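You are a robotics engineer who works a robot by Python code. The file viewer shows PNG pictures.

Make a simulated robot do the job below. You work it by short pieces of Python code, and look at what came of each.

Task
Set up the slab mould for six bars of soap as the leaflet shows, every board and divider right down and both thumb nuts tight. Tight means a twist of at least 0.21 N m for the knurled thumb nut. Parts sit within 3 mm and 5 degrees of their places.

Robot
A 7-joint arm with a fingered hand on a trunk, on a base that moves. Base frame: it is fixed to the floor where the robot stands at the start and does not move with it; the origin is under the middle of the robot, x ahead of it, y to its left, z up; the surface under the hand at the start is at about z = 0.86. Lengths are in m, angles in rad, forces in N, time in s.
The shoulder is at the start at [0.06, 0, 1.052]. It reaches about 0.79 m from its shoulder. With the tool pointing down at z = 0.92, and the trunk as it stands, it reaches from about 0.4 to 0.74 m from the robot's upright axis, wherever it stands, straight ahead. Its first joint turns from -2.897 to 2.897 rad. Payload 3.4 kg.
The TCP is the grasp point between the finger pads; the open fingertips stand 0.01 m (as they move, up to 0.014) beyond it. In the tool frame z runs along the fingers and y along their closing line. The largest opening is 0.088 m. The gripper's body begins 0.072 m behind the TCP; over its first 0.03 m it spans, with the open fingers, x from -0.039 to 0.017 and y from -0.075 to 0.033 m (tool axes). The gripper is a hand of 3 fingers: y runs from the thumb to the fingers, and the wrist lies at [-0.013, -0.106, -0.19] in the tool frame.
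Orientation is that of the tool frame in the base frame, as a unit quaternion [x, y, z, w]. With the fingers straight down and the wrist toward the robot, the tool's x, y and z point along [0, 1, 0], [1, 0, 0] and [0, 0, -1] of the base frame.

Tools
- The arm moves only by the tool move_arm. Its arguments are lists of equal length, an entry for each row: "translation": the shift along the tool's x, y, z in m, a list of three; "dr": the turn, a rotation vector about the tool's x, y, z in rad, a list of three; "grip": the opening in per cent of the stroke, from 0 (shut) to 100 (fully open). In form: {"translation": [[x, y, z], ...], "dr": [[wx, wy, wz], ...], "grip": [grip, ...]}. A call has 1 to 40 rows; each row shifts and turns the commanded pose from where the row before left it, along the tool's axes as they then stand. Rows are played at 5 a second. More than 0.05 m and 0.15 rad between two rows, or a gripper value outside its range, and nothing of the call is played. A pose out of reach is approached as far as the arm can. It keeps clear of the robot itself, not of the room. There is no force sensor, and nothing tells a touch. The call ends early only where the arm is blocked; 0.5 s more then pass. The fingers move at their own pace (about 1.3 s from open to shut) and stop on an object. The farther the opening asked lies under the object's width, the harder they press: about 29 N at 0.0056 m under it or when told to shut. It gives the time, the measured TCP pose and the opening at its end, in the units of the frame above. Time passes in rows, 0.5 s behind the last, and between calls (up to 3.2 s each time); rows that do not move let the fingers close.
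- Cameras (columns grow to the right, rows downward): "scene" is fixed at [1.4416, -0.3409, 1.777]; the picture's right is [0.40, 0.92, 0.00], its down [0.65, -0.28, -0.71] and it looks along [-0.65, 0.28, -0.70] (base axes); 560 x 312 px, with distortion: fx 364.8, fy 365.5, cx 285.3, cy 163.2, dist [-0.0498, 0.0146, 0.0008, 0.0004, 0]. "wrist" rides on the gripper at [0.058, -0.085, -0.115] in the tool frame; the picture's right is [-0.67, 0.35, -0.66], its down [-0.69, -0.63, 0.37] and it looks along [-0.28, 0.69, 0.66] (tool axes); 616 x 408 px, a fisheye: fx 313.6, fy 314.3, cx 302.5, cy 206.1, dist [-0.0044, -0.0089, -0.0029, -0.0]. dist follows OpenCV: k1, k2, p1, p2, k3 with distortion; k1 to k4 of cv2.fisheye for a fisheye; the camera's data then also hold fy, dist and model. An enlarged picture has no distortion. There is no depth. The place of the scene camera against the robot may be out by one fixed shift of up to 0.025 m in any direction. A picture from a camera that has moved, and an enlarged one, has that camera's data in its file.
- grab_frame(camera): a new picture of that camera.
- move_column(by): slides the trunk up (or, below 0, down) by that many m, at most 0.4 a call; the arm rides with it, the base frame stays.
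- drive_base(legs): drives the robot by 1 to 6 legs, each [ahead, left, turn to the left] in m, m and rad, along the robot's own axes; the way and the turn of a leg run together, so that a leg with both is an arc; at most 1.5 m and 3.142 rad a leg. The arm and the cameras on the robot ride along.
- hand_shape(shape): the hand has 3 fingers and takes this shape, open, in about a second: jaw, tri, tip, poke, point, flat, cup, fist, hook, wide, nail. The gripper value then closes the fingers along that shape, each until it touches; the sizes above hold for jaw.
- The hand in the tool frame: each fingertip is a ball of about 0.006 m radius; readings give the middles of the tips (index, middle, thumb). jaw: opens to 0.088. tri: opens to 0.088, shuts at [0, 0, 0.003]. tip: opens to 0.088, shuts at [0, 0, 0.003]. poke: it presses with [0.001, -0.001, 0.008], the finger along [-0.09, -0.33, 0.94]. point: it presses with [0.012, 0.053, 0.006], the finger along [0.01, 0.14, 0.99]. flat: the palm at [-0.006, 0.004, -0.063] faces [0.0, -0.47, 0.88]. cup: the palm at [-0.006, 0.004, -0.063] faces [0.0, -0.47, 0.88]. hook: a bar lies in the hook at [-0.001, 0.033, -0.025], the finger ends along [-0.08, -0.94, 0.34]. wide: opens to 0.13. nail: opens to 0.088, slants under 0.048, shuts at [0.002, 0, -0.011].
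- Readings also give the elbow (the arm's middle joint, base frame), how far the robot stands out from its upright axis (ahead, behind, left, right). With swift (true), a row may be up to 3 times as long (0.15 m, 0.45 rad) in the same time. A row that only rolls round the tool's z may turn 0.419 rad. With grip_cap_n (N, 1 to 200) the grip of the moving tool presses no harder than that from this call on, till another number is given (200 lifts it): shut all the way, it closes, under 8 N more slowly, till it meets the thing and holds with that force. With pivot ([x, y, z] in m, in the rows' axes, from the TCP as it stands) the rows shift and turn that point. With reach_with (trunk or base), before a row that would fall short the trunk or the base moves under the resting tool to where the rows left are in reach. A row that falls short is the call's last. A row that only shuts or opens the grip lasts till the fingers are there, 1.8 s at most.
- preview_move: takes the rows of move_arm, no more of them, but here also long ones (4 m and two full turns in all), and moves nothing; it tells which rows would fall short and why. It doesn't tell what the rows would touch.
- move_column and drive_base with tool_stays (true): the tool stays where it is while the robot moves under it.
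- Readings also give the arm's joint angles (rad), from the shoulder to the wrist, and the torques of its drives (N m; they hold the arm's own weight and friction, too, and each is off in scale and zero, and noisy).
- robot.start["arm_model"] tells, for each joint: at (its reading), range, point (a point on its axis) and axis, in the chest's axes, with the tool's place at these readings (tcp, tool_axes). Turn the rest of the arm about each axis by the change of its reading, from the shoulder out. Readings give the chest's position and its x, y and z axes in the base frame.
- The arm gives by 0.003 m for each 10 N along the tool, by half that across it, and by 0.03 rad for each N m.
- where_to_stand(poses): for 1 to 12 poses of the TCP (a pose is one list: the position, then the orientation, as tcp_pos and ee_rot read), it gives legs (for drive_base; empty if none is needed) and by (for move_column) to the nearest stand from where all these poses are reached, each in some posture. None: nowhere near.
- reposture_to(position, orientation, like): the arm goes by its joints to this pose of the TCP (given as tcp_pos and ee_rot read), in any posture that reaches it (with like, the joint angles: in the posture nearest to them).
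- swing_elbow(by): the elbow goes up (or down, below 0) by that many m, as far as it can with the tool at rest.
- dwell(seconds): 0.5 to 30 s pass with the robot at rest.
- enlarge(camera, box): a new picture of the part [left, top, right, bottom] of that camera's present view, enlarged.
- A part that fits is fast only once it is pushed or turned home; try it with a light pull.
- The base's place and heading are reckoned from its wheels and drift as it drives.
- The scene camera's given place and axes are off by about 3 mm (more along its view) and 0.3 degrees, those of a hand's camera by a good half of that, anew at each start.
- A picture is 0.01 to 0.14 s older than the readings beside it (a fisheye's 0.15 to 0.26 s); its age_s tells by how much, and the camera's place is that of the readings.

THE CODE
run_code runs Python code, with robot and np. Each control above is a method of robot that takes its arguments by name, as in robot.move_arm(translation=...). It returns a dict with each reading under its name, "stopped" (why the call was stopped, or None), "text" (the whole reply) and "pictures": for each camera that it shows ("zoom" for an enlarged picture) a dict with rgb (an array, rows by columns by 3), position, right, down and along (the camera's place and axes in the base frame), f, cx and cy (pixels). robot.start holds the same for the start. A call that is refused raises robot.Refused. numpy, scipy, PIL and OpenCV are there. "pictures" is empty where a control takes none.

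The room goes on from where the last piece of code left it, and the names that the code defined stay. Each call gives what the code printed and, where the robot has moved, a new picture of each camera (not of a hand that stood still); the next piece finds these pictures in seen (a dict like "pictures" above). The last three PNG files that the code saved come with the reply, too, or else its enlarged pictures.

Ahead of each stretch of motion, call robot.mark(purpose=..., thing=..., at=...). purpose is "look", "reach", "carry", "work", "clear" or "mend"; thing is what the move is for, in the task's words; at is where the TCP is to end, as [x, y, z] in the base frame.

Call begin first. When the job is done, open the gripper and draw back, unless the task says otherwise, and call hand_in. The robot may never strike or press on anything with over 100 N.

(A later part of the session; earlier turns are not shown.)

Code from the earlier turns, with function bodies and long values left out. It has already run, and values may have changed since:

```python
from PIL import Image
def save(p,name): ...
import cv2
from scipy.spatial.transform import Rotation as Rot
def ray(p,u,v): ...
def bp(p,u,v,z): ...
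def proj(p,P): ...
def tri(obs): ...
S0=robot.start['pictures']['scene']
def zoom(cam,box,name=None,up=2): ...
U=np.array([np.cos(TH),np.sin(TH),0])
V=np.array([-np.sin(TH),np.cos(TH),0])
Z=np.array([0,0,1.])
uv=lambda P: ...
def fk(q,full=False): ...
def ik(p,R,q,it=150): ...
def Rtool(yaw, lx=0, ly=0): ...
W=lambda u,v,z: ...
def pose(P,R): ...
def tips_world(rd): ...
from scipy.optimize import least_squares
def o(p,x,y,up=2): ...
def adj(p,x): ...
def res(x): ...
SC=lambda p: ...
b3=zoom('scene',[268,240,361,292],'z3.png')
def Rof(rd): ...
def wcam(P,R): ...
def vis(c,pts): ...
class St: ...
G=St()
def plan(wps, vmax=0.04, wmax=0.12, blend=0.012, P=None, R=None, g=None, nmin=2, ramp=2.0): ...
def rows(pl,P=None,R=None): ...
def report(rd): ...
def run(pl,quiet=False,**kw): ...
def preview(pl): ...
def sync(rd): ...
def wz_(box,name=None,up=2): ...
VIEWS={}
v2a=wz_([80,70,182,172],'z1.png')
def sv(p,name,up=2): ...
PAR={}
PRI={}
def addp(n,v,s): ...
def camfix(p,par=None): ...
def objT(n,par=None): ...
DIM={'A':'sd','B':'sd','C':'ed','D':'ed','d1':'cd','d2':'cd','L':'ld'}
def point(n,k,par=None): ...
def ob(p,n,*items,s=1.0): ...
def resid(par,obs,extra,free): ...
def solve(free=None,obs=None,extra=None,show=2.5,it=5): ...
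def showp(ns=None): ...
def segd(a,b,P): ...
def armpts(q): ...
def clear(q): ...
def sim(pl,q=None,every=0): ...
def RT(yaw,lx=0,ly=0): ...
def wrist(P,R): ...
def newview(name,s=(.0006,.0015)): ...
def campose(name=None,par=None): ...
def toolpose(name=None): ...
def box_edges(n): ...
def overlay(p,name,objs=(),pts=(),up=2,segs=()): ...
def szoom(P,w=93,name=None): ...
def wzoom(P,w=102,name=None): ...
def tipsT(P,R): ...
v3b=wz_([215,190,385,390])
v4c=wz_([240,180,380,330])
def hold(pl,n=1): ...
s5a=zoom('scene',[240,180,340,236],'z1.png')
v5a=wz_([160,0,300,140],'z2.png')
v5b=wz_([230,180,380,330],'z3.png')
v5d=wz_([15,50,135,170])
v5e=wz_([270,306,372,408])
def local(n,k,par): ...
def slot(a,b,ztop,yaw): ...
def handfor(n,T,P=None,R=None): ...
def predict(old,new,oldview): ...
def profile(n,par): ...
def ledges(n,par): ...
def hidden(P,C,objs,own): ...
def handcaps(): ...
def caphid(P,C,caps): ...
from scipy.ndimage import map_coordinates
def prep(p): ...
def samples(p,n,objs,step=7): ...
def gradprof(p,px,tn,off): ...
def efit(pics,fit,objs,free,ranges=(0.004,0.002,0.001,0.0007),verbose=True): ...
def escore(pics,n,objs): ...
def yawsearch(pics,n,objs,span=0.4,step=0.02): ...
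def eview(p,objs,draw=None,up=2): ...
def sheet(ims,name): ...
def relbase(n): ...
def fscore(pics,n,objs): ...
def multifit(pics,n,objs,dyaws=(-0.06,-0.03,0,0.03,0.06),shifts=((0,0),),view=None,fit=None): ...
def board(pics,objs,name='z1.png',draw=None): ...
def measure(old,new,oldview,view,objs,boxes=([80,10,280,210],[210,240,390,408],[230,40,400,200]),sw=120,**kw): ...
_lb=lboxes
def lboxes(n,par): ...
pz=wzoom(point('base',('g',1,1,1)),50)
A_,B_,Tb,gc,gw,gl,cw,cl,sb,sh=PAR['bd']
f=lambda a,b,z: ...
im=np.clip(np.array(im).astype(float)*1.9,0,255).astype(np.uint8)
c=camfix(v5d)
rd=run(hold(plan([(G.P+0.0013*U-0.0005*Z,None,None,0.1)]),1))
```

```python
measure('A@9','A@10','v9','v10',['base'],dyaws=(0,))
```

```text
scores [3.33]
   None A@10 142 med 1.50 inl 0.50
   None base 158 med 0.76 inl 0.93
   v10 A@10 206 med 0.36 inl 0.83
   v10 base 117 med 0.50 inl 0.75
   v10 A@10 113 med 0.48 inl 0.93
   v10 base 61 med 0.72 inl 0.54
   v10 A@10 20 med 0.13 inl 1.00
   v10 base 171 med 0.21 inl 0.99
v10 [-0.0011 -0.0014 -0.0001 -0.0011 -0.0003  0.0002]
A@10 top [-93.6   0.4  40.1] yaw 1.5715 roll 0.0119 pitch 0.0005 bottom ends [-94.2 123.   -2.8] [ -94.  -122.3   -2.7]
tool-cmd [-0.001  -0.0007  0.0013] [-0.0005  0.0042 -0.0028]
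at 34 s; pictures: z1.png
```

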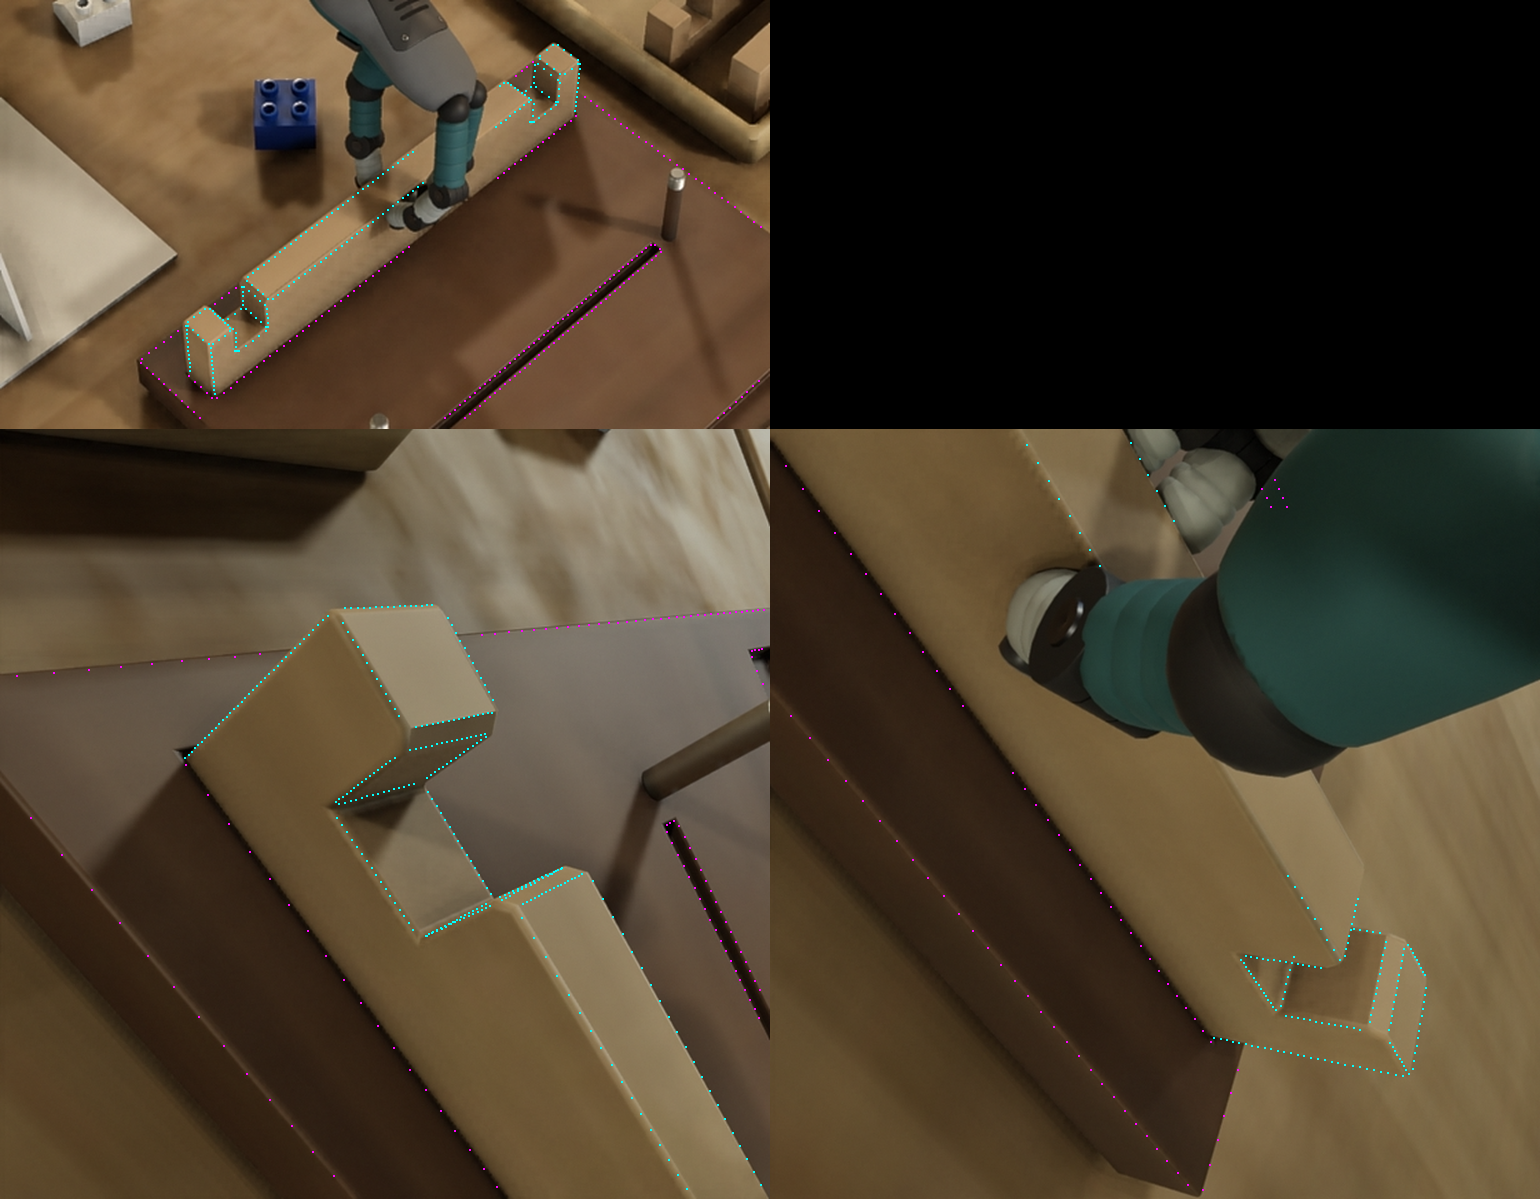

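```python
def seated(n,a,b,ztop,yaw,objs,sig=(0.0001,0.001,0.01,0.003,0.002,0.01),ends=True):
    t,R=slot(a,b,ztop,yaw);addp(n,np.r_[uv(t),PAR['base'][3]+yaw,0,0],sig)
    pics=[szoom(point(n,(s,0,-0.4)),93) for s in (0.5,-0.5)]
    efit(pics,[n],[n]+objs,[n],ranges=(0.003,0.0015,0.001));relbase(n);return pics
pics=seated('A@f',-PAR['bd'][3],0,0.039,np.pi/2,['base'])
sheet([eview(p,['A@f','base'],up=1.5) for p in pics],'z1.png')
```

```text
None A@f 134 med 0.37 inl 0.88
   None A@f 133 med 0.38 inl 0.89
A@f top [-93.7  -0.6  41.5] yaw 1.5702 roll 0.0002 pitch 0.0025 bottom ends [-93.6 121.9  -1.7] [ -93.8 -123.4   -1. ]
at 34 s; pictures: z1.png
```

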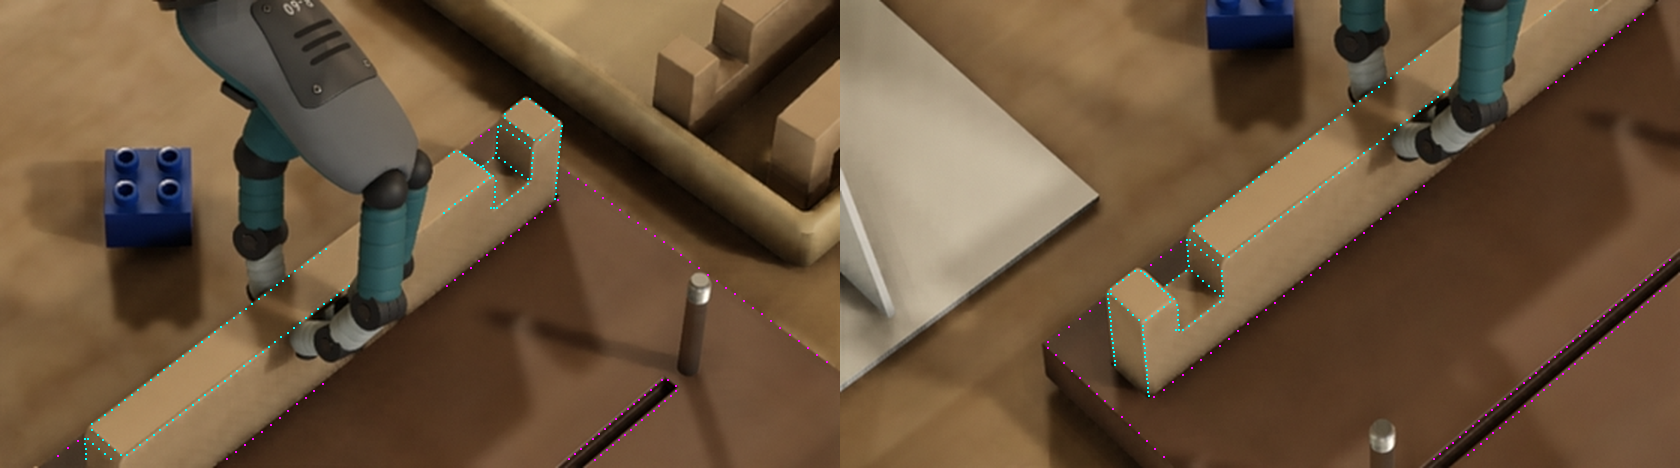

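```python
print(pics[0]['position'])
_camfix=camfix
addp('sxy',[0,0],0.002)
def camfix(p,par=None):
    par=PAR if par is None else par
    if p.get('view') is None:
        p=dict(p);p['position']=S0['position'];q=_camfix(p,par);q['position']=q['position']+par['sxy'][0]*q['right']+par['sxy'][1]*q['down'];return q
    return _camfix(p,par)
objs=['A@f','base'];pz=[szoom(point('base',('abs',a,b,0)),93) for a,b in ((0.06,0.07),(0.06,-0.07))]
efit(pics+pz,['base'],objs,['sxy'],ranges=(0.0015,0.001,0.0007));print(PAR['sxy'])
efit(pics,['A@f'],objs,['A@f'],ranges=(0.0015,0.001,0.0007));relbase('A@f')
# check of method: boards standing in the tray, same cameras
for n in ('B','C'):
    pp=[szoom(point(n,(s,0,-0.4)),93) for s in (0.5,-0.5)];old=PAR[n].copy();m=n+'@t';addp(m,old,[0.0001,0.001,0.01,0.003])
    efit(pp,[m],[m,'B' if n=='C' else 'C'],[m],ranges=(0.002,0.001,0.0007));print(n,(PAR[m]-old)*1000)
im=eview(pics[1],objs,up=4)[500:1150,400:1300];im2=eview(pics[0],objs,up=4)[150:800,1000:1800];sheet([im,im2],'z1.png')
```

```text
[ 1.4414 -0.341   1.777 ]
   None base 86 med 0.81 inl 0.98
   None base 129 med 0.93 inl 0.94
   None base 222 med 0.79 inl 0.94
   None base 230 med 0.71 inl 0.86
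[ 0.0001 -0.0001]
   None A@f 136 med 0.36 inl 0.88
   None A@f 134 med 0.35 inl 0.88
A@f top [-93.7  -0.3  41.1] yaw 1.5700 roll 0.0002 pitch 0.0018 bottom ends [-93.6 122.3  -1.9] [ -93.8 -123.    -1.5]
   None B@t 203 med 0.75 inl 0.81
   None B@t 213 med 0.75 inl 0.82
B [ 0.0113  0.4261 -0.4167  0.533 ]
   None C@t 177 med 0.54 inl 0.82
   None C@t 196 med 0.54 inl 0.77
C [ 0.0155  0.498   0.8268 -0.9605]
at 34 s; pictures: z1.png
```

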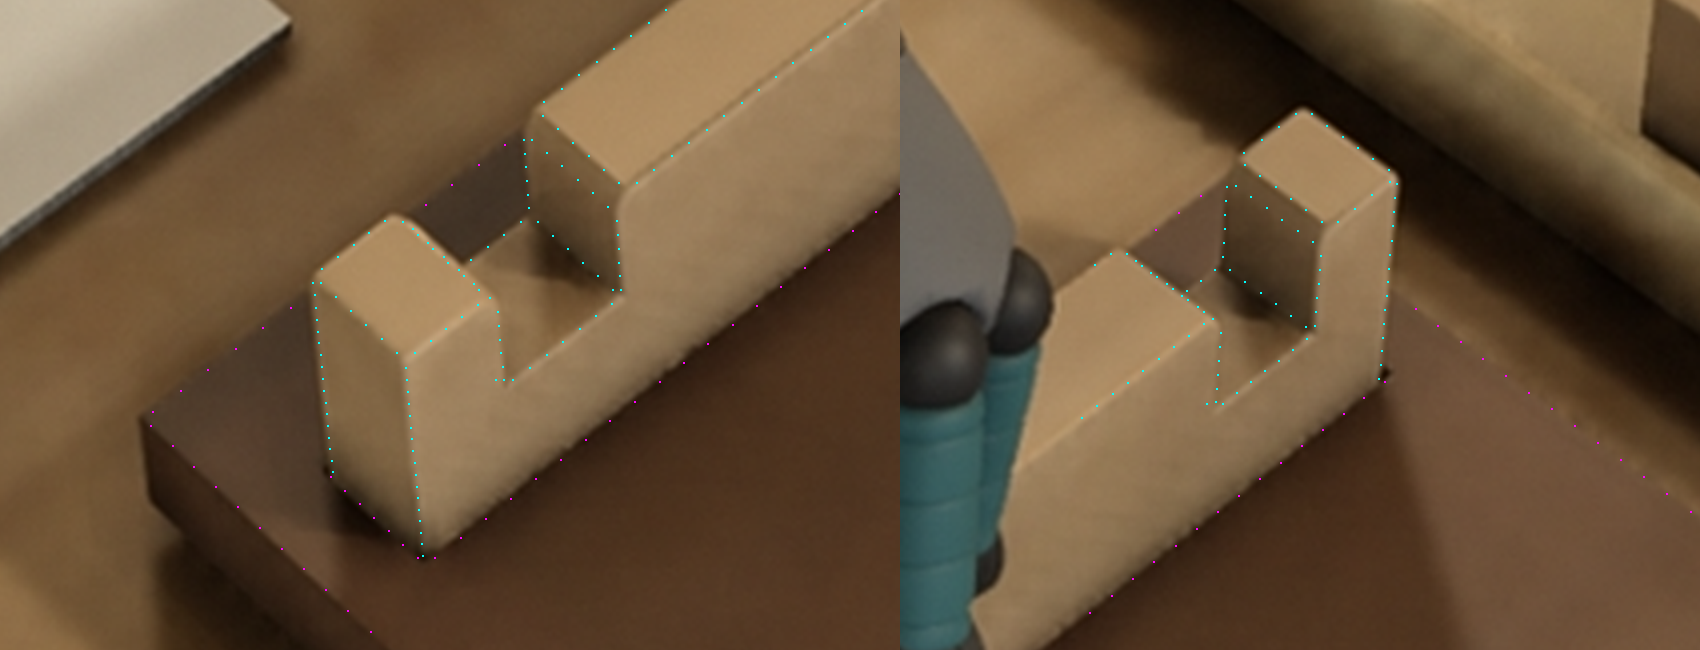

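```python
c=camfix(v5d);tb,Rb=objT('base')
for nm,(x,y) in dict(top=(395,172),line=(408,305),floor=(400,335)).items():
    u_,v_=x/5-.5+420,y/5-.5+240
    s=least_squares(lambda a:proj(c,point('base',('abs',-gc+gw-a[0],gl-a[0],-a[1])))[0]-(u_,v_),[0.001,0.002],x_scale=1e-3);print(nm,s.x*1000)
ims=[]
for P in (point('base',('g',1,1,1)),point('base',('m',1,1))):
    p=wzoom(P,102);x,y=proj(camfix(p),P)[0].astype(int);x=np.clip(x,90,526);y=np.clip(y,60,490)
    ims.append(np.clip(np.array(Image.fromarray(p['rgb'][y-50:y+110,x-80:x+80]).resize((640,640),Image.BICUBIC))*1.8,0,255).astype(np.uint8))
x,y=proj(camfix(b3),point('base',('g',1,-1,-1)))[0].astype(int)
ims.append(np.clip(np.array(Image.fromarray(b3['rgb'][y-45:y+35,x-15:x+65]).resize((640,640),Image.BICUBIC))*1.8,0,255).astype(np.uint8))
sheet(ims,'z1.png')
```

```text
top [-0.0935 -0.5602]
line [ 4.6494 -2.9326]
floor [ 5.3671 -2.3567]
at 34 s; pictures: z1.png
```

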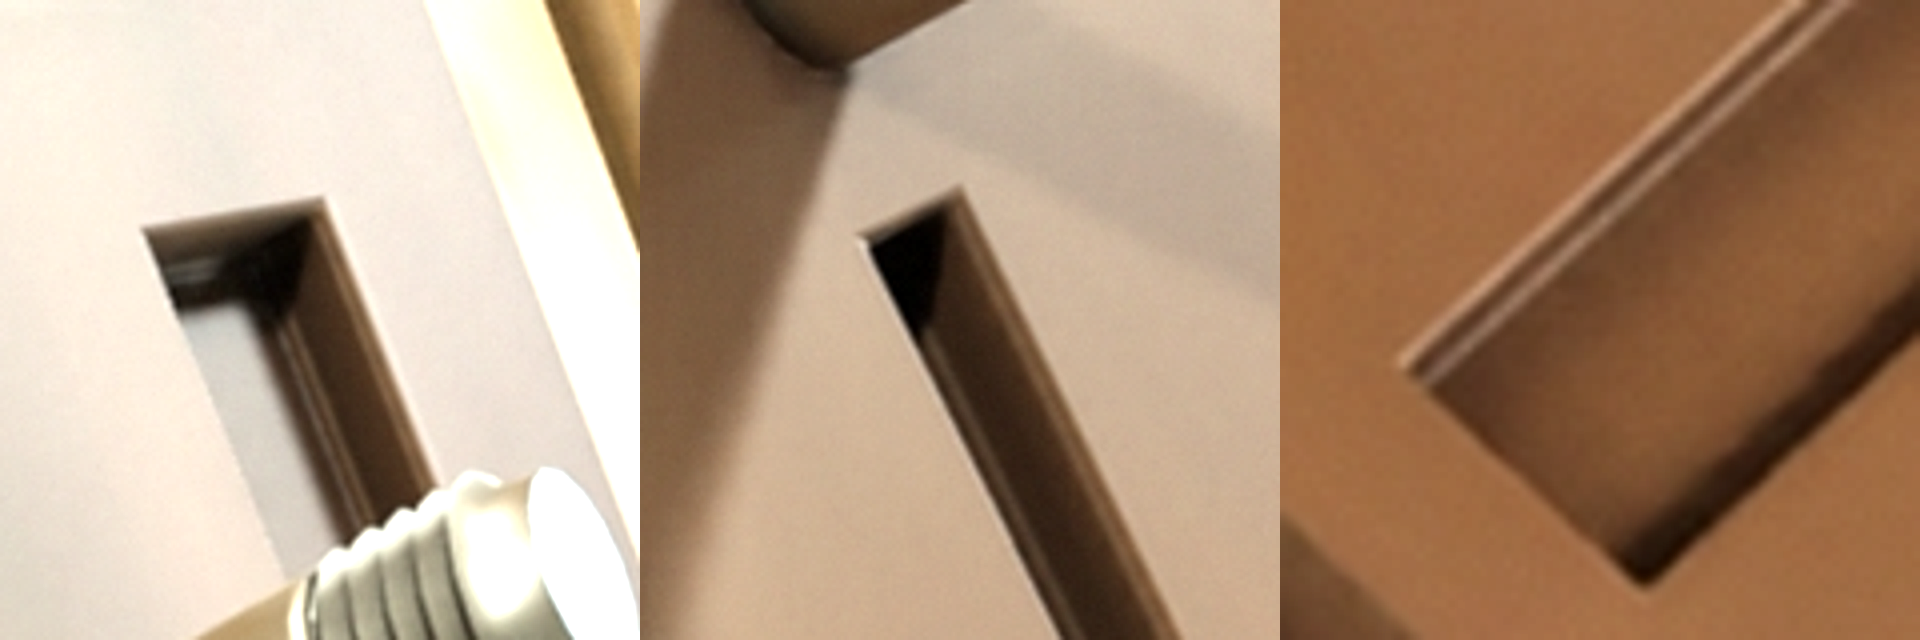

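```python
def wallprof(p,a,b0,b1,dz=np.arange(-2,9,0.25)):
    c=camfix(p);g=p['rgb'].astype(float).mean(2);out=[]
    for d in dz:
        P=np.array([point('base',('abs',a,b,-d/1000)) for b in np.linspace(b0,b1,40)]);px=proj(c,P);out.append(map_coordinates(g,[px[:,1],px[:,0]],order=3).mean())
    r=Rb.T@(c['position']-point('base',('abs',a,(b0+b1)/2,0)));return dz,np.array(out),abs(r[2]/r[0])
pf=wzoom(point('base',('abs',gc+gw,0.03,0)),102)
import PIL.ImageDraw as D_
im=Image.new('RGB',(1100,500),'white');dr=D_.Draw(im)
for col,(p,a,b0,b1) in zip(('red','blue','green','orange'),((pf,gc+gw,0.01,0.05),(b3,gc-gw,-0.11,-0.03),(v5d,-gc+gw,0.1,0.115),(v2a,gc+gw,0.02,0.1))):
    dz,y,k=wallprof(p,a,b0,b1);print(col,'tan elev',k);y=(y-y.min())/(y.max()-y.min());dr.line([((d+2)*100,470-440*v) for d,v in zip(dz,y)],fill=col,width=2)
for d in range(-2,9): dr.line([((d+2)*100,0),((d+2)*100,500)],fill='gray');dr.text(((d+2)*100+3,485),str(d),fill='black')
im.save('z1.png')
```

```text
red tan elev 0.43093530120768075
blue tan elev 2.8213112067011465
green tan elev 1.506004474286841
orange tan elev 1.1454857604588158
at 34 s; pictures: z1.png
```

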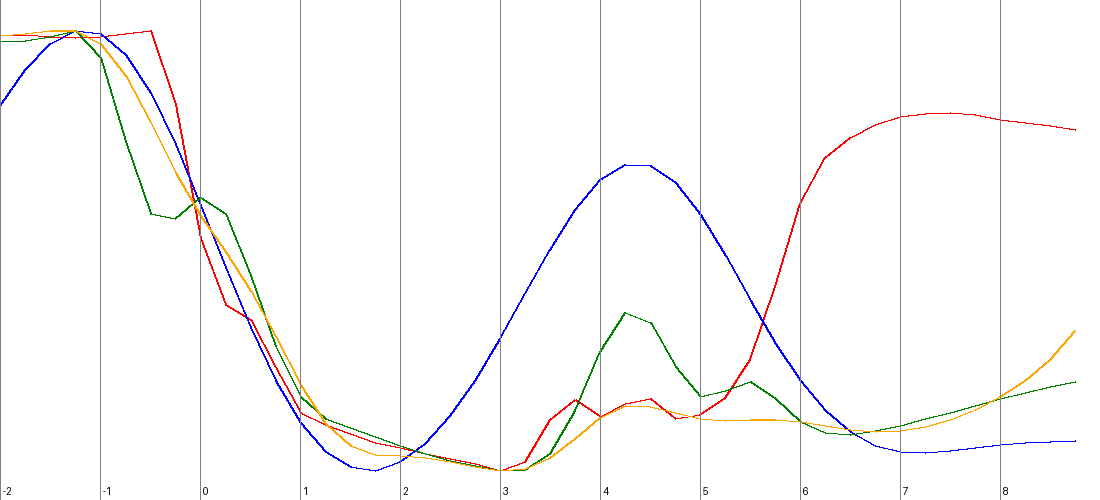

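```python
keep={k:PAR[k].copy() for k in ('sd','sn','A@5','v5')}
sv_=(G.P,G.R,G.rd);G.P,G.R,G.rd=VIEWS['v5']['P'],VIEWS['v5']['R'],VIEWS['v5']['rd']
for p in (s5a,v5a,v5b,v5e,v5d): prep(p)
G.P,G.R,G.rd=sv_
efit([s5a,v5a,v5b,v5e,v5d],['A@5','base'],['A@5','base'],['A@5','sd','sn','v5'],ranges=(0.002,0.0015,0.001,0.0007));showp(['A@5','sd','sn','v5'])
sheet([eview(p,['A@5','base'],up=1.5) for p in (v5a,v5b)],'z1.png')
```

```text
None A@5 265 med 0.62 inl 0.82
   None base 162 med 0.57 inl 0.88
   v5 A@5 249 med 0.57 inl 0.95
   v5 base 110 med 0.26 inl 1.00
   v5 A@5 39 med 0.40 inl 0.97
   v5 base 11 med 1.07 inl 0.91
   v5 A@5 108 med 0.19 inl 1.00
   v5 base 1 med 2.09 inl 0.00
   v5 base 64 med 0.22 inl 1.00
A@5 [ 0.7311 -0.3586  0.9369  1.1828 -0.0813 -0.0031] +- [0.0001 0.0001 0.0002 0.0011 0.0036 0.0012]
sd [0.1226 0.0084 0.0437] +- [0.0001 0.0001 0.0002]
sn [0.0868 0.1094 0.0202 0.0888 0.1076] +- [0.0002 0.0002 0.0001 0.0001 0.0001]
v5 [ 0.0005  0.0003 -0.      0.0009 -0.0003 -0.0004] +- [0.0002 0.0002 0.0003 0.0011 0.001  0.0006]
at 34 s; pictures: z1.png
```

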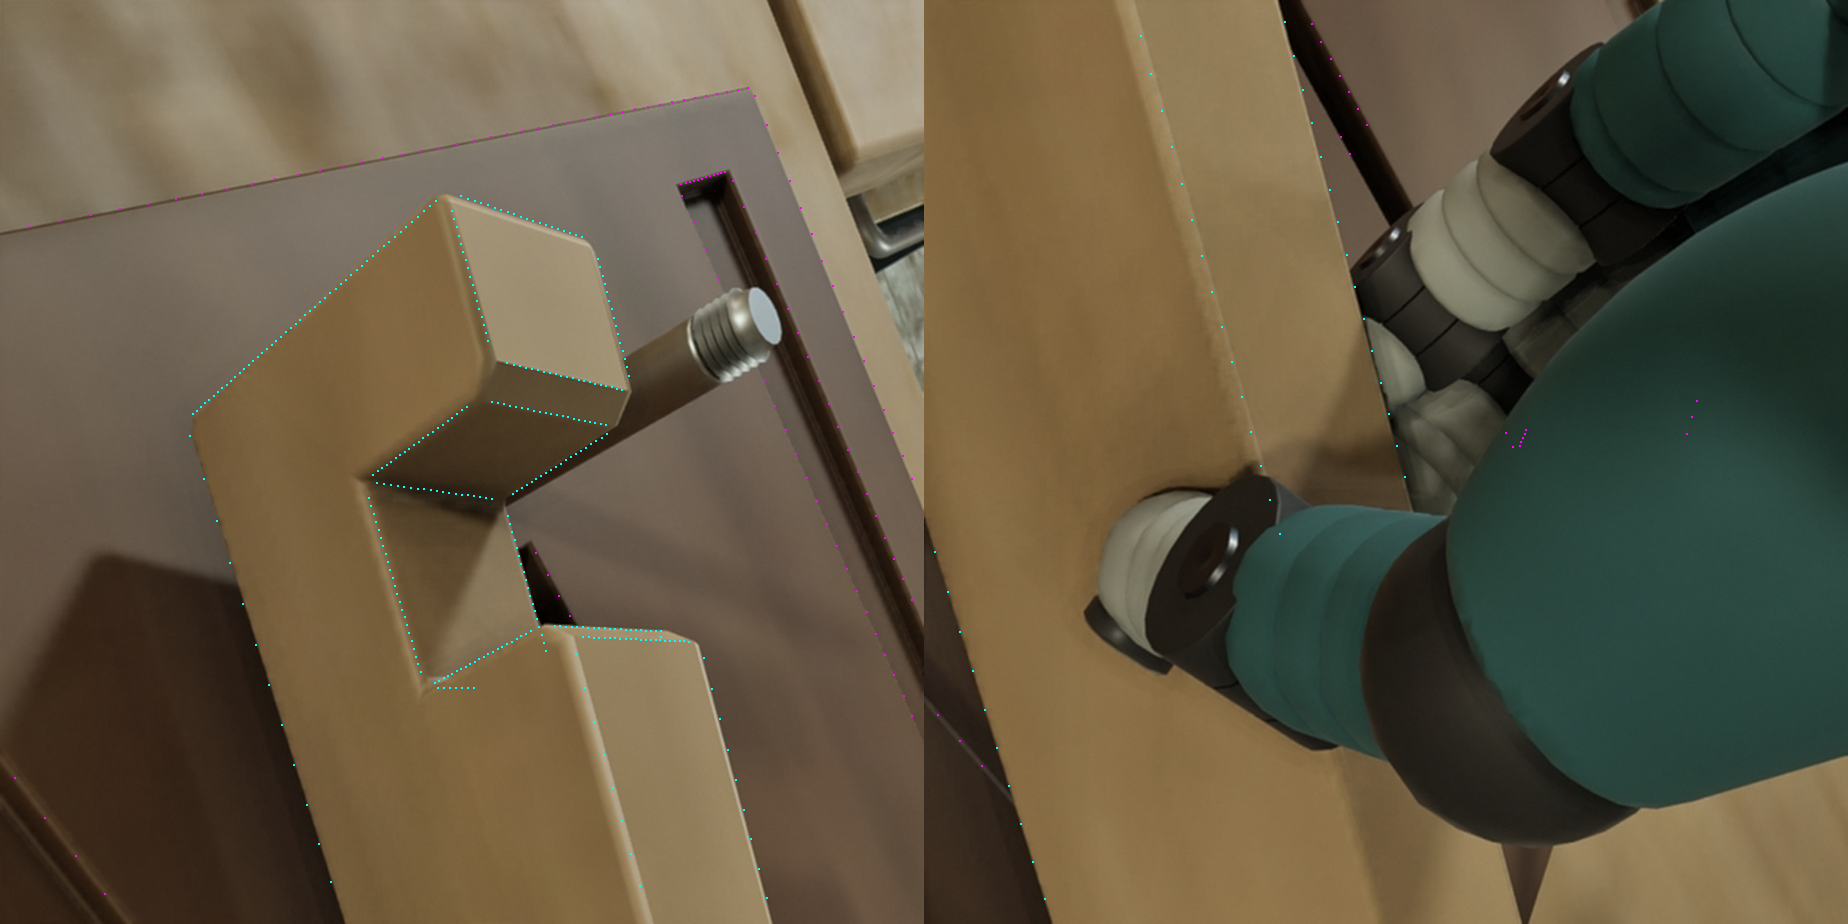

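```python
PAR['sd'][2]=0.044;PAR['ed'][2]=0.040;Hs=0.044
PRI['sd']=(PAR['sd'].copy(),np.full(3,1e-4));PAR['en'][2]=0.020
def intool(p,x,y,xplane,up=2):
    c=camfix(p);Pt,Rt=toolpose(p['view']);d=Rt.T@ray(c,(x+.5)/up-.5,(y+.5)/up-.5);o_=Rt.T@(c['position']-Pt);return o_+d*(xplane-o_[0])/d[0]
print('42%: tip',intool(v4c,490,378,0.0043),'DIP',intool(v4c,570,185,0.0113),'PIP',intool(v4c,790,10,0.012),'thumb IP',intool(v4c,270,1005,0.008))
print('closed: DIP',intool(v5b,607,332,0.008),'PIP',intool(v5b,828,127,0.009),'thumb IP',intool(v5b,380,748,0.012))
print('v3 (34%): tip',intool(v3b,582,245,0.0044),'DIP',intool(v3b,635,95,0.0113))
for n in ('B','C'):
    m=n+'@t';addp(m,PAR[n],[0.003,0.003,0.0002,0.02])
pp=[szoom(point('B',(s,0,-0.4)),93) for s in (0.5,-0.5)]
efit(pp,['B@t','C@t'],['B@t','C@t'],['B@t','C@t','en'],ranges=(0.002,0.001,0.0007));showp(['B','B@t','C','C@t','en'])
```

```text
42%: tip [0.0043 0.0232 0.0009] DIP [ 0.0113  0.0297 -0.0112] PIP [ 0.012   0.0355 -0.03  ] thumb IP [ 0.008  -0.0332 -0.0193]
closed: DIP [ 0.008   0.0173 -0.0137] PIP [ 0.009   0.027  -0.0304] thumb IP [ 0.012  -0.0215 -0.021 ]
v3 (34%): tip [ 0.0044  0.0165 -0.0018] DIP [ 0.0113  0.0264 -0.0114]
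   None B@t 206 med 0.75 inl 0.75
   None C@t 148 med 0.54 inl 0.92
   None B@t 216 med 0.76 inl 0.74
   None C@t 212 med 0.54 inl 0.90
B [ 0.7336 -0.0525  0.9113  1.617 ] +- [0.0006 0.0006 0.0011 0.0024]
B@t [ 0.7335 -0.052   0.9114  1.6165] +- [0.0001 0.0002 0.0002 0.0011]
C [ 0.7787 -0.0465  0.9072  1.6477] +- [0.0006 0.0007 0.0011 0.0026]
C@t [ 0.7783 -0.045   0.9072  1.6464] +- [0.0001 0.0003 0.0002 0.001 ]
en [0.0844 0.1026 0.0191] +- [0.0007 0.0006 0.0008]
at 34 s; pictures: 151_zoom.png, 152_zoom.png
```

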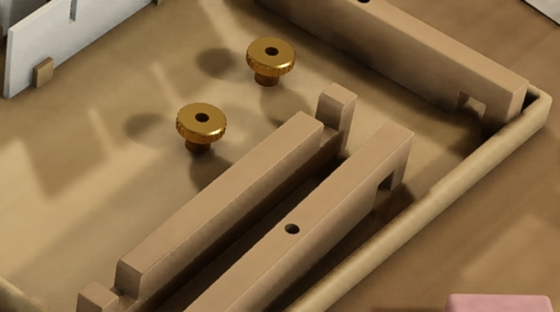

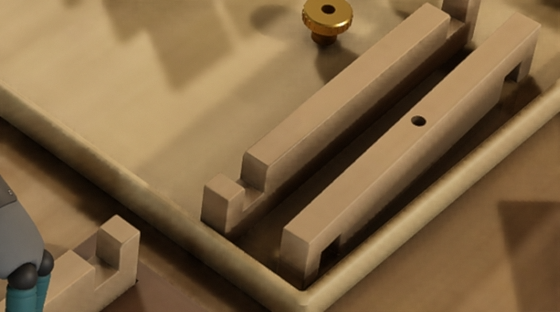

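```python
_plan=plan
def plan(wps,**kw):
    g0=kw.get('g',G.g);gs=[]
    for w in wps: g0=w[2] if w[2] is not None else g0;gs.append(g0)
    out=_plan([(w[0],w[1],i+1)+tuple(w[3:]) for i,w in enumerate(wps)],**{**kw,'g':0})
    for r_ in out: r_[2]=gs[int(np.clip(np.ceil(r_[2]-1e-9)-1,0,len(gs)-1))]
    return out
addp('Af',np.r_[uv(slot(-PAR['bd'][3],0,0.04,0)[0]),PAR['base'][3]+np.pi/2],0.001);DIM['Af']='sd'
robot.mark(purpose='clear',thing='first notched side board',at=[float(a) for a in G.P+0.05*Z])
run([[G.P,G.R,31]],quiet=True)
RB=RT(PAR['B@t'][3]-np.pi/2,-0.07,-0.28);PB=W(*PAR['B@t'][:2],PAR['B@t'][2]-0.0075)
pl=plan([(G.P+0.02*Z,None,31,0.4),(G.P+0.055*Z,None,None,0.8),(PB+0.06*Z,RB,None),(PB+0.03*Z,None,None,0.5)]);sim(pl)
robot.mark(purpose='reach',thing='second notched side board',at=[float(a) for a in PB])
rd=run(hold(pl));print(rd['fingertips'])
```

```text
rows 14 q [-0.89  0.73 -0.43  1.59 -0.71  0.49  1.1 ] err 0.0001 clear 0.112 cam 0.174 ext 0.450
t 39.4 stopped None uvz [ 0.7326 -0.0533  0.9359] err mm(uvz) [-0.9047 -1.3529  2.0447] rot err [-0.0034  0.0036 -0.0016] gap 0.0262
  q [-0.812, 0.705, -0.333, 1.592, -0.808, 0.52, 1.152] tau [0.11, -10.46, -1.25, -4.47, -0.25, -0.12, 0.03] elbow [ 0.3756 -0.1328  1.2825] chest z 1.1056
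[[0.0052, 0.0195, 0.0036], [-0.0099, 0.0199, 0.0027], [-0.0006, -0.0205, 0.0023]]
at 39 s; pictures: scene, wrist
```

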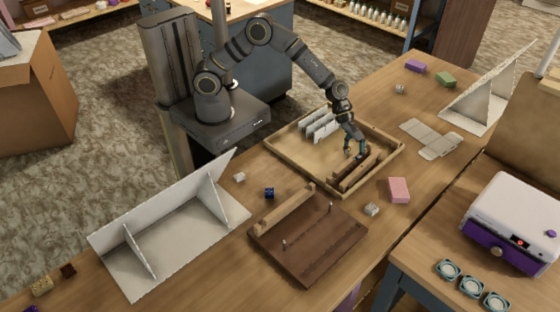

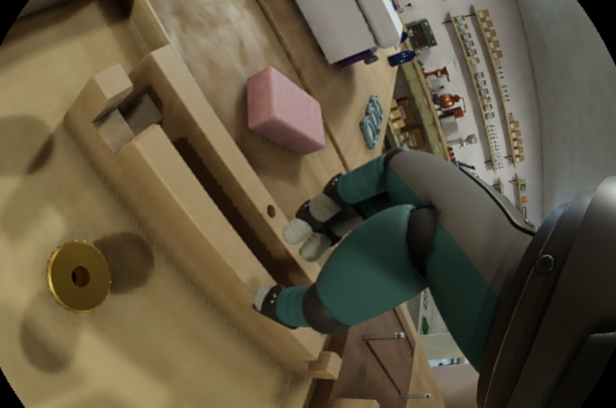

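```python
newview('v11',s=(0.001,0.002))
addp('B@11',PAR['B@t'],[0.003,0.003,0.0003,0.03]);addp('C@11',PAR['C@t'],[0.003,0.003,0.0003,0.03])
pics=[szoom(G.P-0.02*Z,110),wz_([80,10,280,210]),wz_([200,230,390,408])];objs=['B@11','C@11']
efit(pics,objs,objs,objs+['v11']);showp(objs+['v11']);Pt,Rt=toolpose();print('tool-cmd',uv(Pt-G.P),uv(Rot.from_matrix(Rt@G.R.T).as_rotvec()));board(pics,objs)
pf=seated('A@f',-PAR['bd'][3],0,0.040,np.pi/2,['base'])
```

```text
None B@11 173 med 0.54 inl 0.79
   None C@11 159 med 0.57 inl 0.79
   v11 B@11 213 med 0.54 inl 0.90
   v11 C@11 114 med 0.31 inl 0.86
   v11 B@11 138 med 0.42 inl 0.96
   v11 C@11 2 med 1.12 inl 1.00
B@11 [ 0.7335 -0.052   0.9115  1.6171] +- [0.0002 0.0003 0.0002 0.0013]
C@11 [ 0.7785 -0.0456  0.9074  1.6443] +- [0.0002 0.0003 0.0002 0.0016]
v11 [-0.0012  0.0011 -0.002  -0.0009  0.0005  0.0001] +- [0.0003 0.0004 0.0003 0.0013 0.0016 0.0013]
tool-cmd [ 0.0002 -0.0002 -0.0001] [-0.0021  0.0033 -0.002 ]
   None A@f 164 med 0.36 inl 0.86
   None A@f 153 med 0.50 inl 0.84
A@f top [-93.7  -0.3  41.3] yaw 1.5693 roll 0.0003 pitch 0.0002 bottom ends [-93.5 122.2  -2.7] [ -93.9 -122.9   -2.7]
at 39 s; pictures: z1.png
```

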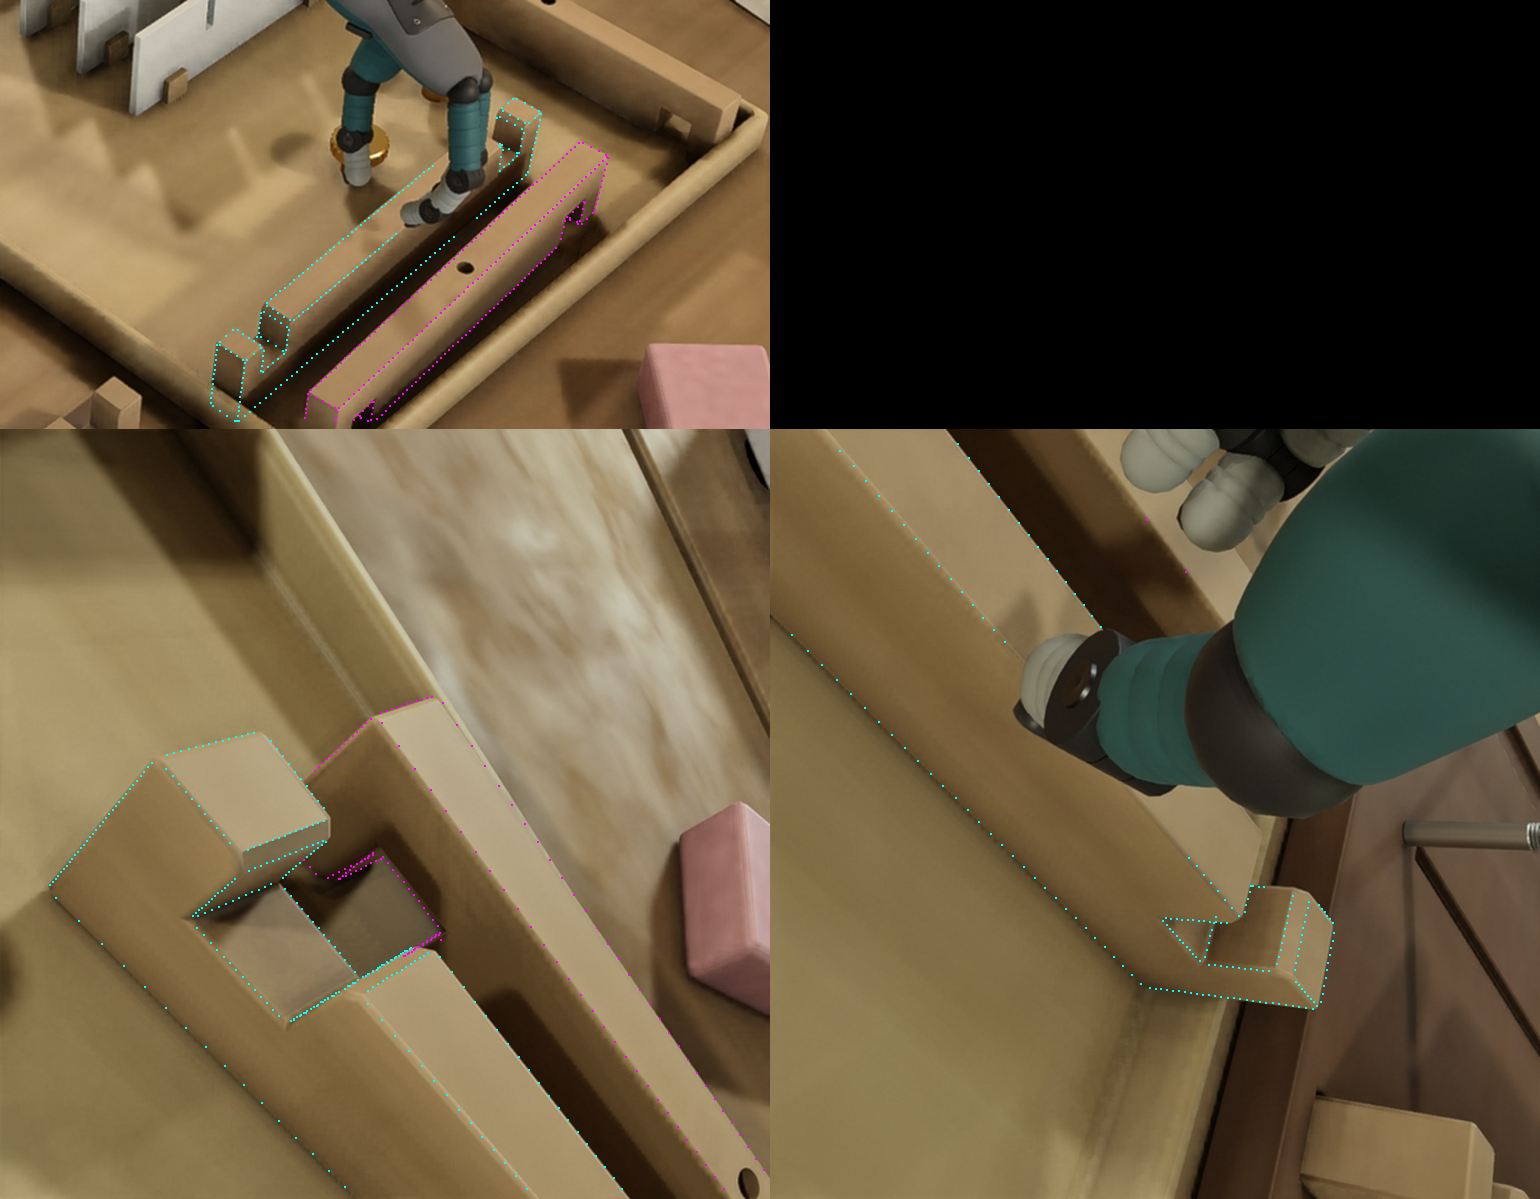

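```python
PB=W(*PAR['B@11'][:2],PAR['B@11'][2]-0.0075)
rd=run(hold(plan([(PB,None,26,0.3)])))
sB=szoom(G.P,110);addp('B@12',PAR['B@11'],[0.003,0.003,0.0003,0.03]);addp('C@12',PAR['C@11'],[0.003,0.003,0.0003,0.03]);objs=['B@12','C@12']
efit([sB],objs,objs,objs,ranges=(0.003,0.0015,0.001));d=(PAR['B@12']-PAR['B@11']);print(d,PAR['C@12']-PAR['C@11'],fscore([sB],'B@12',objs))
if abs(d[:2]).max()<0.0012 and fscore([sB],'B@12',objs)>3:
    rd=run([[G.P,G.R,15]]*5);print(rd['fingertips'])
sheet([eview(sB,objs,up=1.5),eview(szoom(G.P,110),objs,up=1.5)],'z1.png')
```

```text
t 40.7 stopped None uvz [ 0.7335 -0.0536  0.9041] err mm(uvz) [-0.0189 -1.6023  0.0806] rot err [-0.0007  0.0031 -0.0014] gap 0.0232
  q [-0.833, 0.787, -0.365, 1.583, -0.833, 0.466, 1.227] tau [-0.38, -10.84, -2.07, -3.93, -0.38, -0.08, 0.1] elbow [ 0.3859 -0.1204  1.2707] chest z 1.1056
   None B@12 167 med 0.76 inl 0.72
   None C@12 153 med 0.56 inl 0.80
[ 0.     0.     0.    -0.001] [0.     0.0002 0.     0.0001] 3.837114456600828
t 42.7 stopped None uvz [ 0.7334 -0.0537  0.9039] err mm(uvz) [-0.0546 -1.6957 -0.1194] rot err [0.0007 0.0045 0.0001] gap 0.0159
  q [-0.833, 0.787, -0.365, 1.583, -0.833, 0.464, 1.227] tau [-0.23, -11.28, -1.98, -4.33, -0.37, 0.01, 0.06] elbow [ 0.3859 -0.1204  1.2707] chest z 1.1056
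[[0.0053, 0.0128, 0.0025], [-0.0088, 0.0129, 0.0027], [-0.001, -0.0132, 0.0017]]
at 43 s; pictures: scene, wrist, z1.png
```

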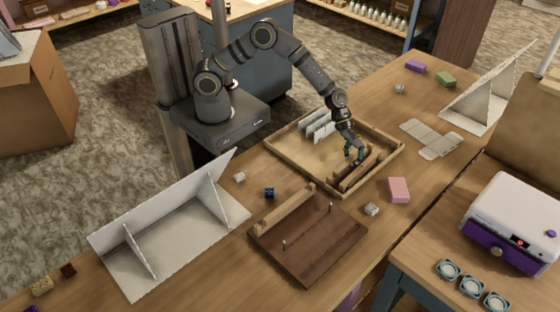

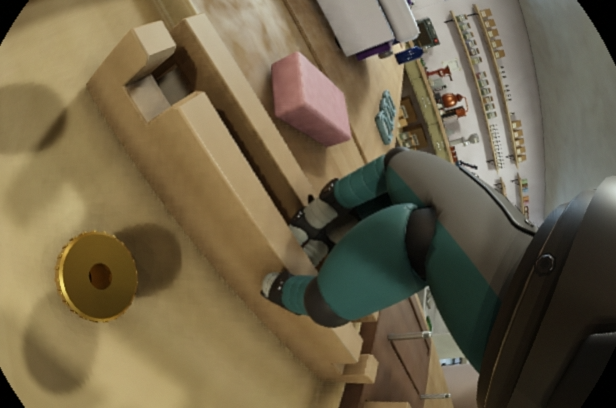

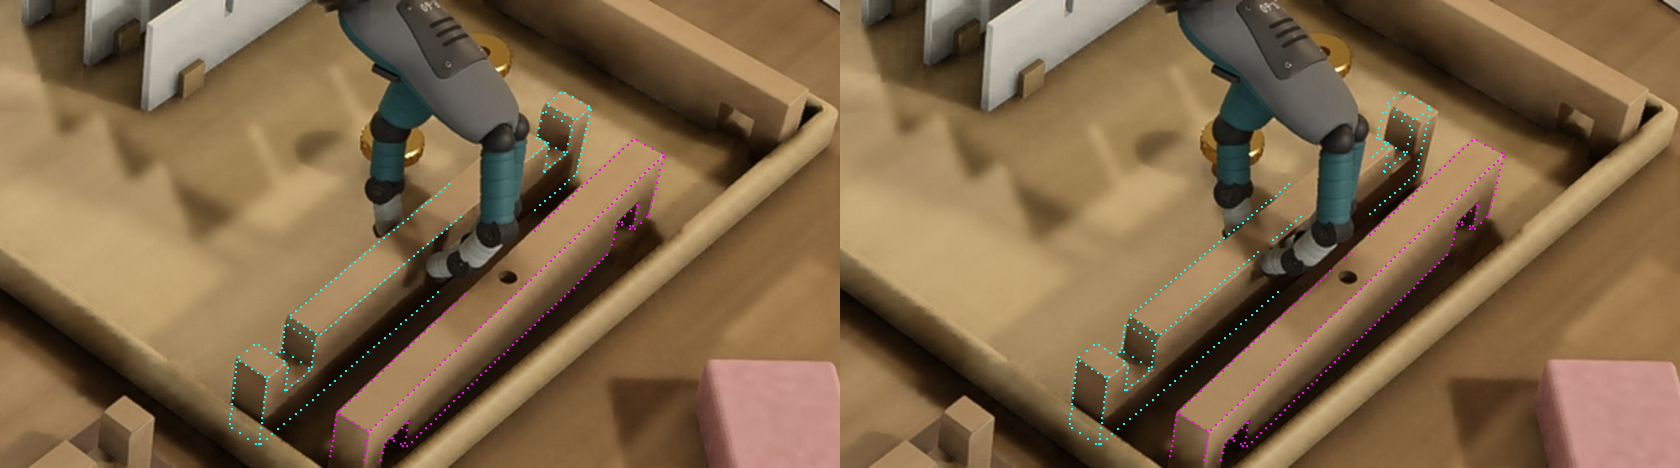

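```python
newview('v12',s=(0.001,0.002));addp('B@g',np.r_[PAR['B@11'],0,0],[.003,.003,.001,.1,.1,.02])
pics=[szoom(G.P,110),wz_([80,10,280,210]),wz_([200,230,390,408])]
multifit(pics,'B@g',['B@g','C@11'],dyaws=(-0.03,0),view='v12',fit=['B@g','C@11']);showp(['B@g','v12'])
gc=PAR['bd'][3];Pf=point('base',('abs',gc,0,0.0365));Rf=RT(PAR['base'][3]+(PAR['B@11'][3]-PAR['B@g'][3]),-0.07,-0.28)
pl=plan([(G.P+0.012*Z+0.001*V,None,None,0.15),(G.P+0.08*Z,None,None,0.6),(Pf+0.055*Z,Rf,None,0.8),(Pf+0.008*Z,None,None,0.4)]);sim(pl)
print(robot.preview_move(**rows(pl))['text'])
```

```text
scores [3.75, 3.75]
   None B@g 163 med 0.74 inl 0.72
   None C@11 162 med 0.57 inl 0.79
   v12 B@g 237 med 0.51 inl 0.89
   v12 C@11 53 med 0.26 inl 0.98
   v12 B@g 110 med 0.49 inl 0.89
   v12 C@11 1 med 0.05 inl 1.00
B@g [ 0.7364 -0.052   0.9124  1.5956  0.0193 -0.002 ] +- [0.0002 0.0001 0.0002 0.0014 0.004  0.0017]
v12 [ 0.0001 -0.0001 -0.0006  0.0003  0.0003  0.002 ] +- [0.0002 0.0003 0.0003 0.0015 0.0018 0.0015]
rows 22 q [ 0.17  1.19  0.12  0.71 -0.45  0.52  0.06] err 0.0001 clear 0.125 cam 0.274 ext 0.560
every row is in reach
fingertips at the last pose, as now bent (base frame): [[0.994, 0.003, 0.925], [0.999, -0.009, 0.929], [0.972, -0.011, 0.926]]
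at 43 s; pictures: scene, wrist, 166_zoom.png, 167_zoom.png, 168_zoom.png
```

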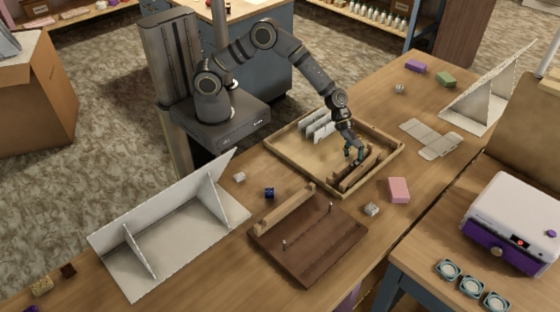

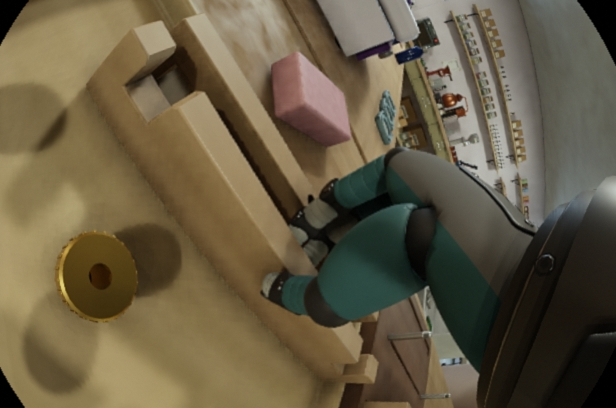

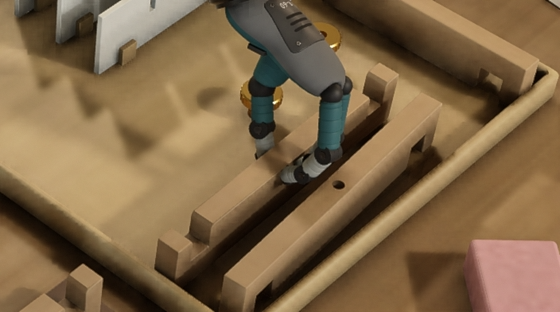

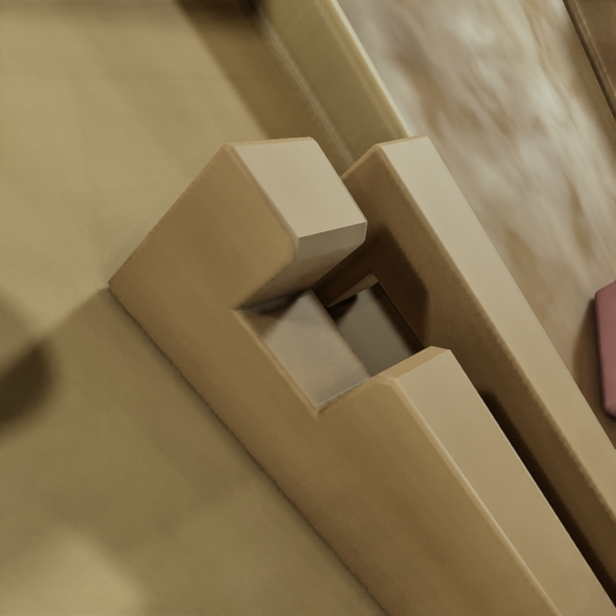

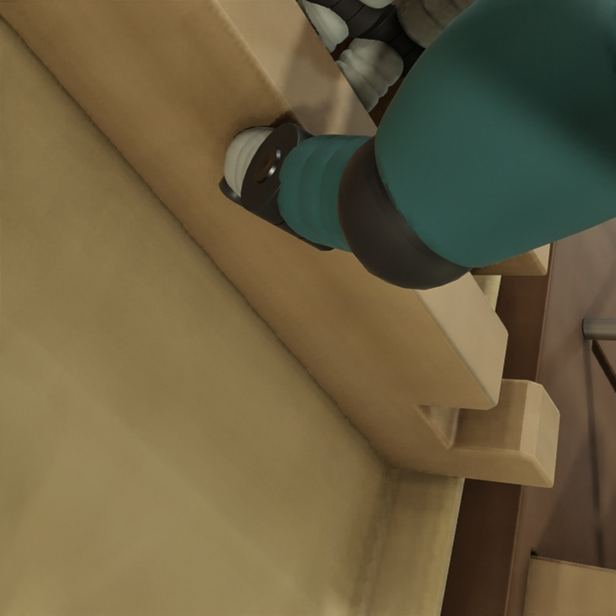

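```python
robot.mark(purpose='carry',thing='second notched side board',at=[float(a) for a in Pf-0.004*Z])
rd=run(hold(pl,2));print(rd['fingertips'])
```

```text
t 48.9 stopped None uvz [ 0.9169 -0.3567  0.9288] err mm(uvz) [-0.4014 -1.716   0.4735] rot err [0.004  0.0028 0.0024] gap 0.0152
  q [0.168, 1.178, 0.105, 0.723, -0.415, 0.518, 0.033] tau [0.03, -14.95, 0.3, -5.65, -0.17, -0.59, 0.04] elbow [ 0.4935 -0.297   1.1757] chest z 1.1052
[[0.0059, 0.0122, 0.0032], [-0.0088, 0.0129, 0.0027], [0.0009, -0.0141, 0.0017]]
at 49 s; pictures: scene, wrist
```

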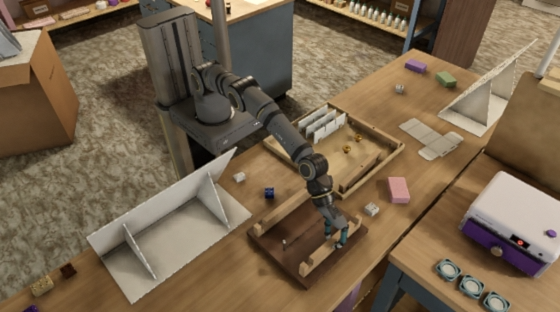

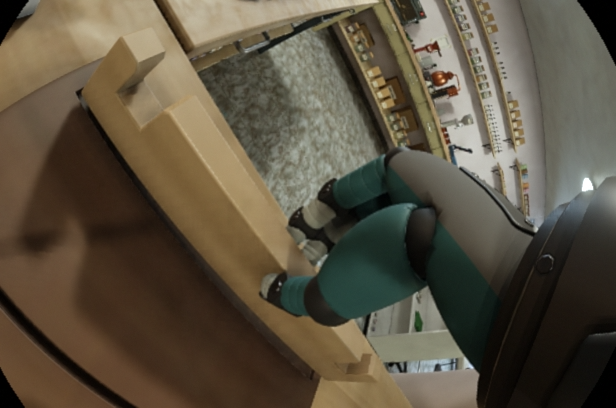

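```python
measure('B@g','B@13','v12','v13',['base'],dyaws=(-0.12,-0.06,-0.03,0,0.03,0.06,0.12))
```

```text
scores [4.1, 4.1, 4.09, 3.24, 3.08, 2.54, 2.03]
   None B@13 204 med 0.75 inl 0.90
   None base 204 med 0.80 inl 0.89
   v13 B@13 200 med 1.01 inl 0.71
   v13 base 14 med 0.17 inl 0.86
   v13 B@13 142 med 0.45 inl 0.92
   v13 base 24 med 0.80 inl 0.96
   v13 B@13 14 med 0.93 inl 1.00
v13 [-0.0002 -0.0003 -0.0007 -0.0006  0.0001 -0.0012]
B@13 top [93.5 -1.  52.5] yaw 1.5715 roll -0.0116 pitch 0.0356 bottom ends [ 93.9 119.9   4.2] [  94.1 -125.    12.9]
tool-cmd [-0.0003 -0.0034  0.0009] [ 0.0052  0.     -0.0001]
at 49 s; pictures: z1.png
```

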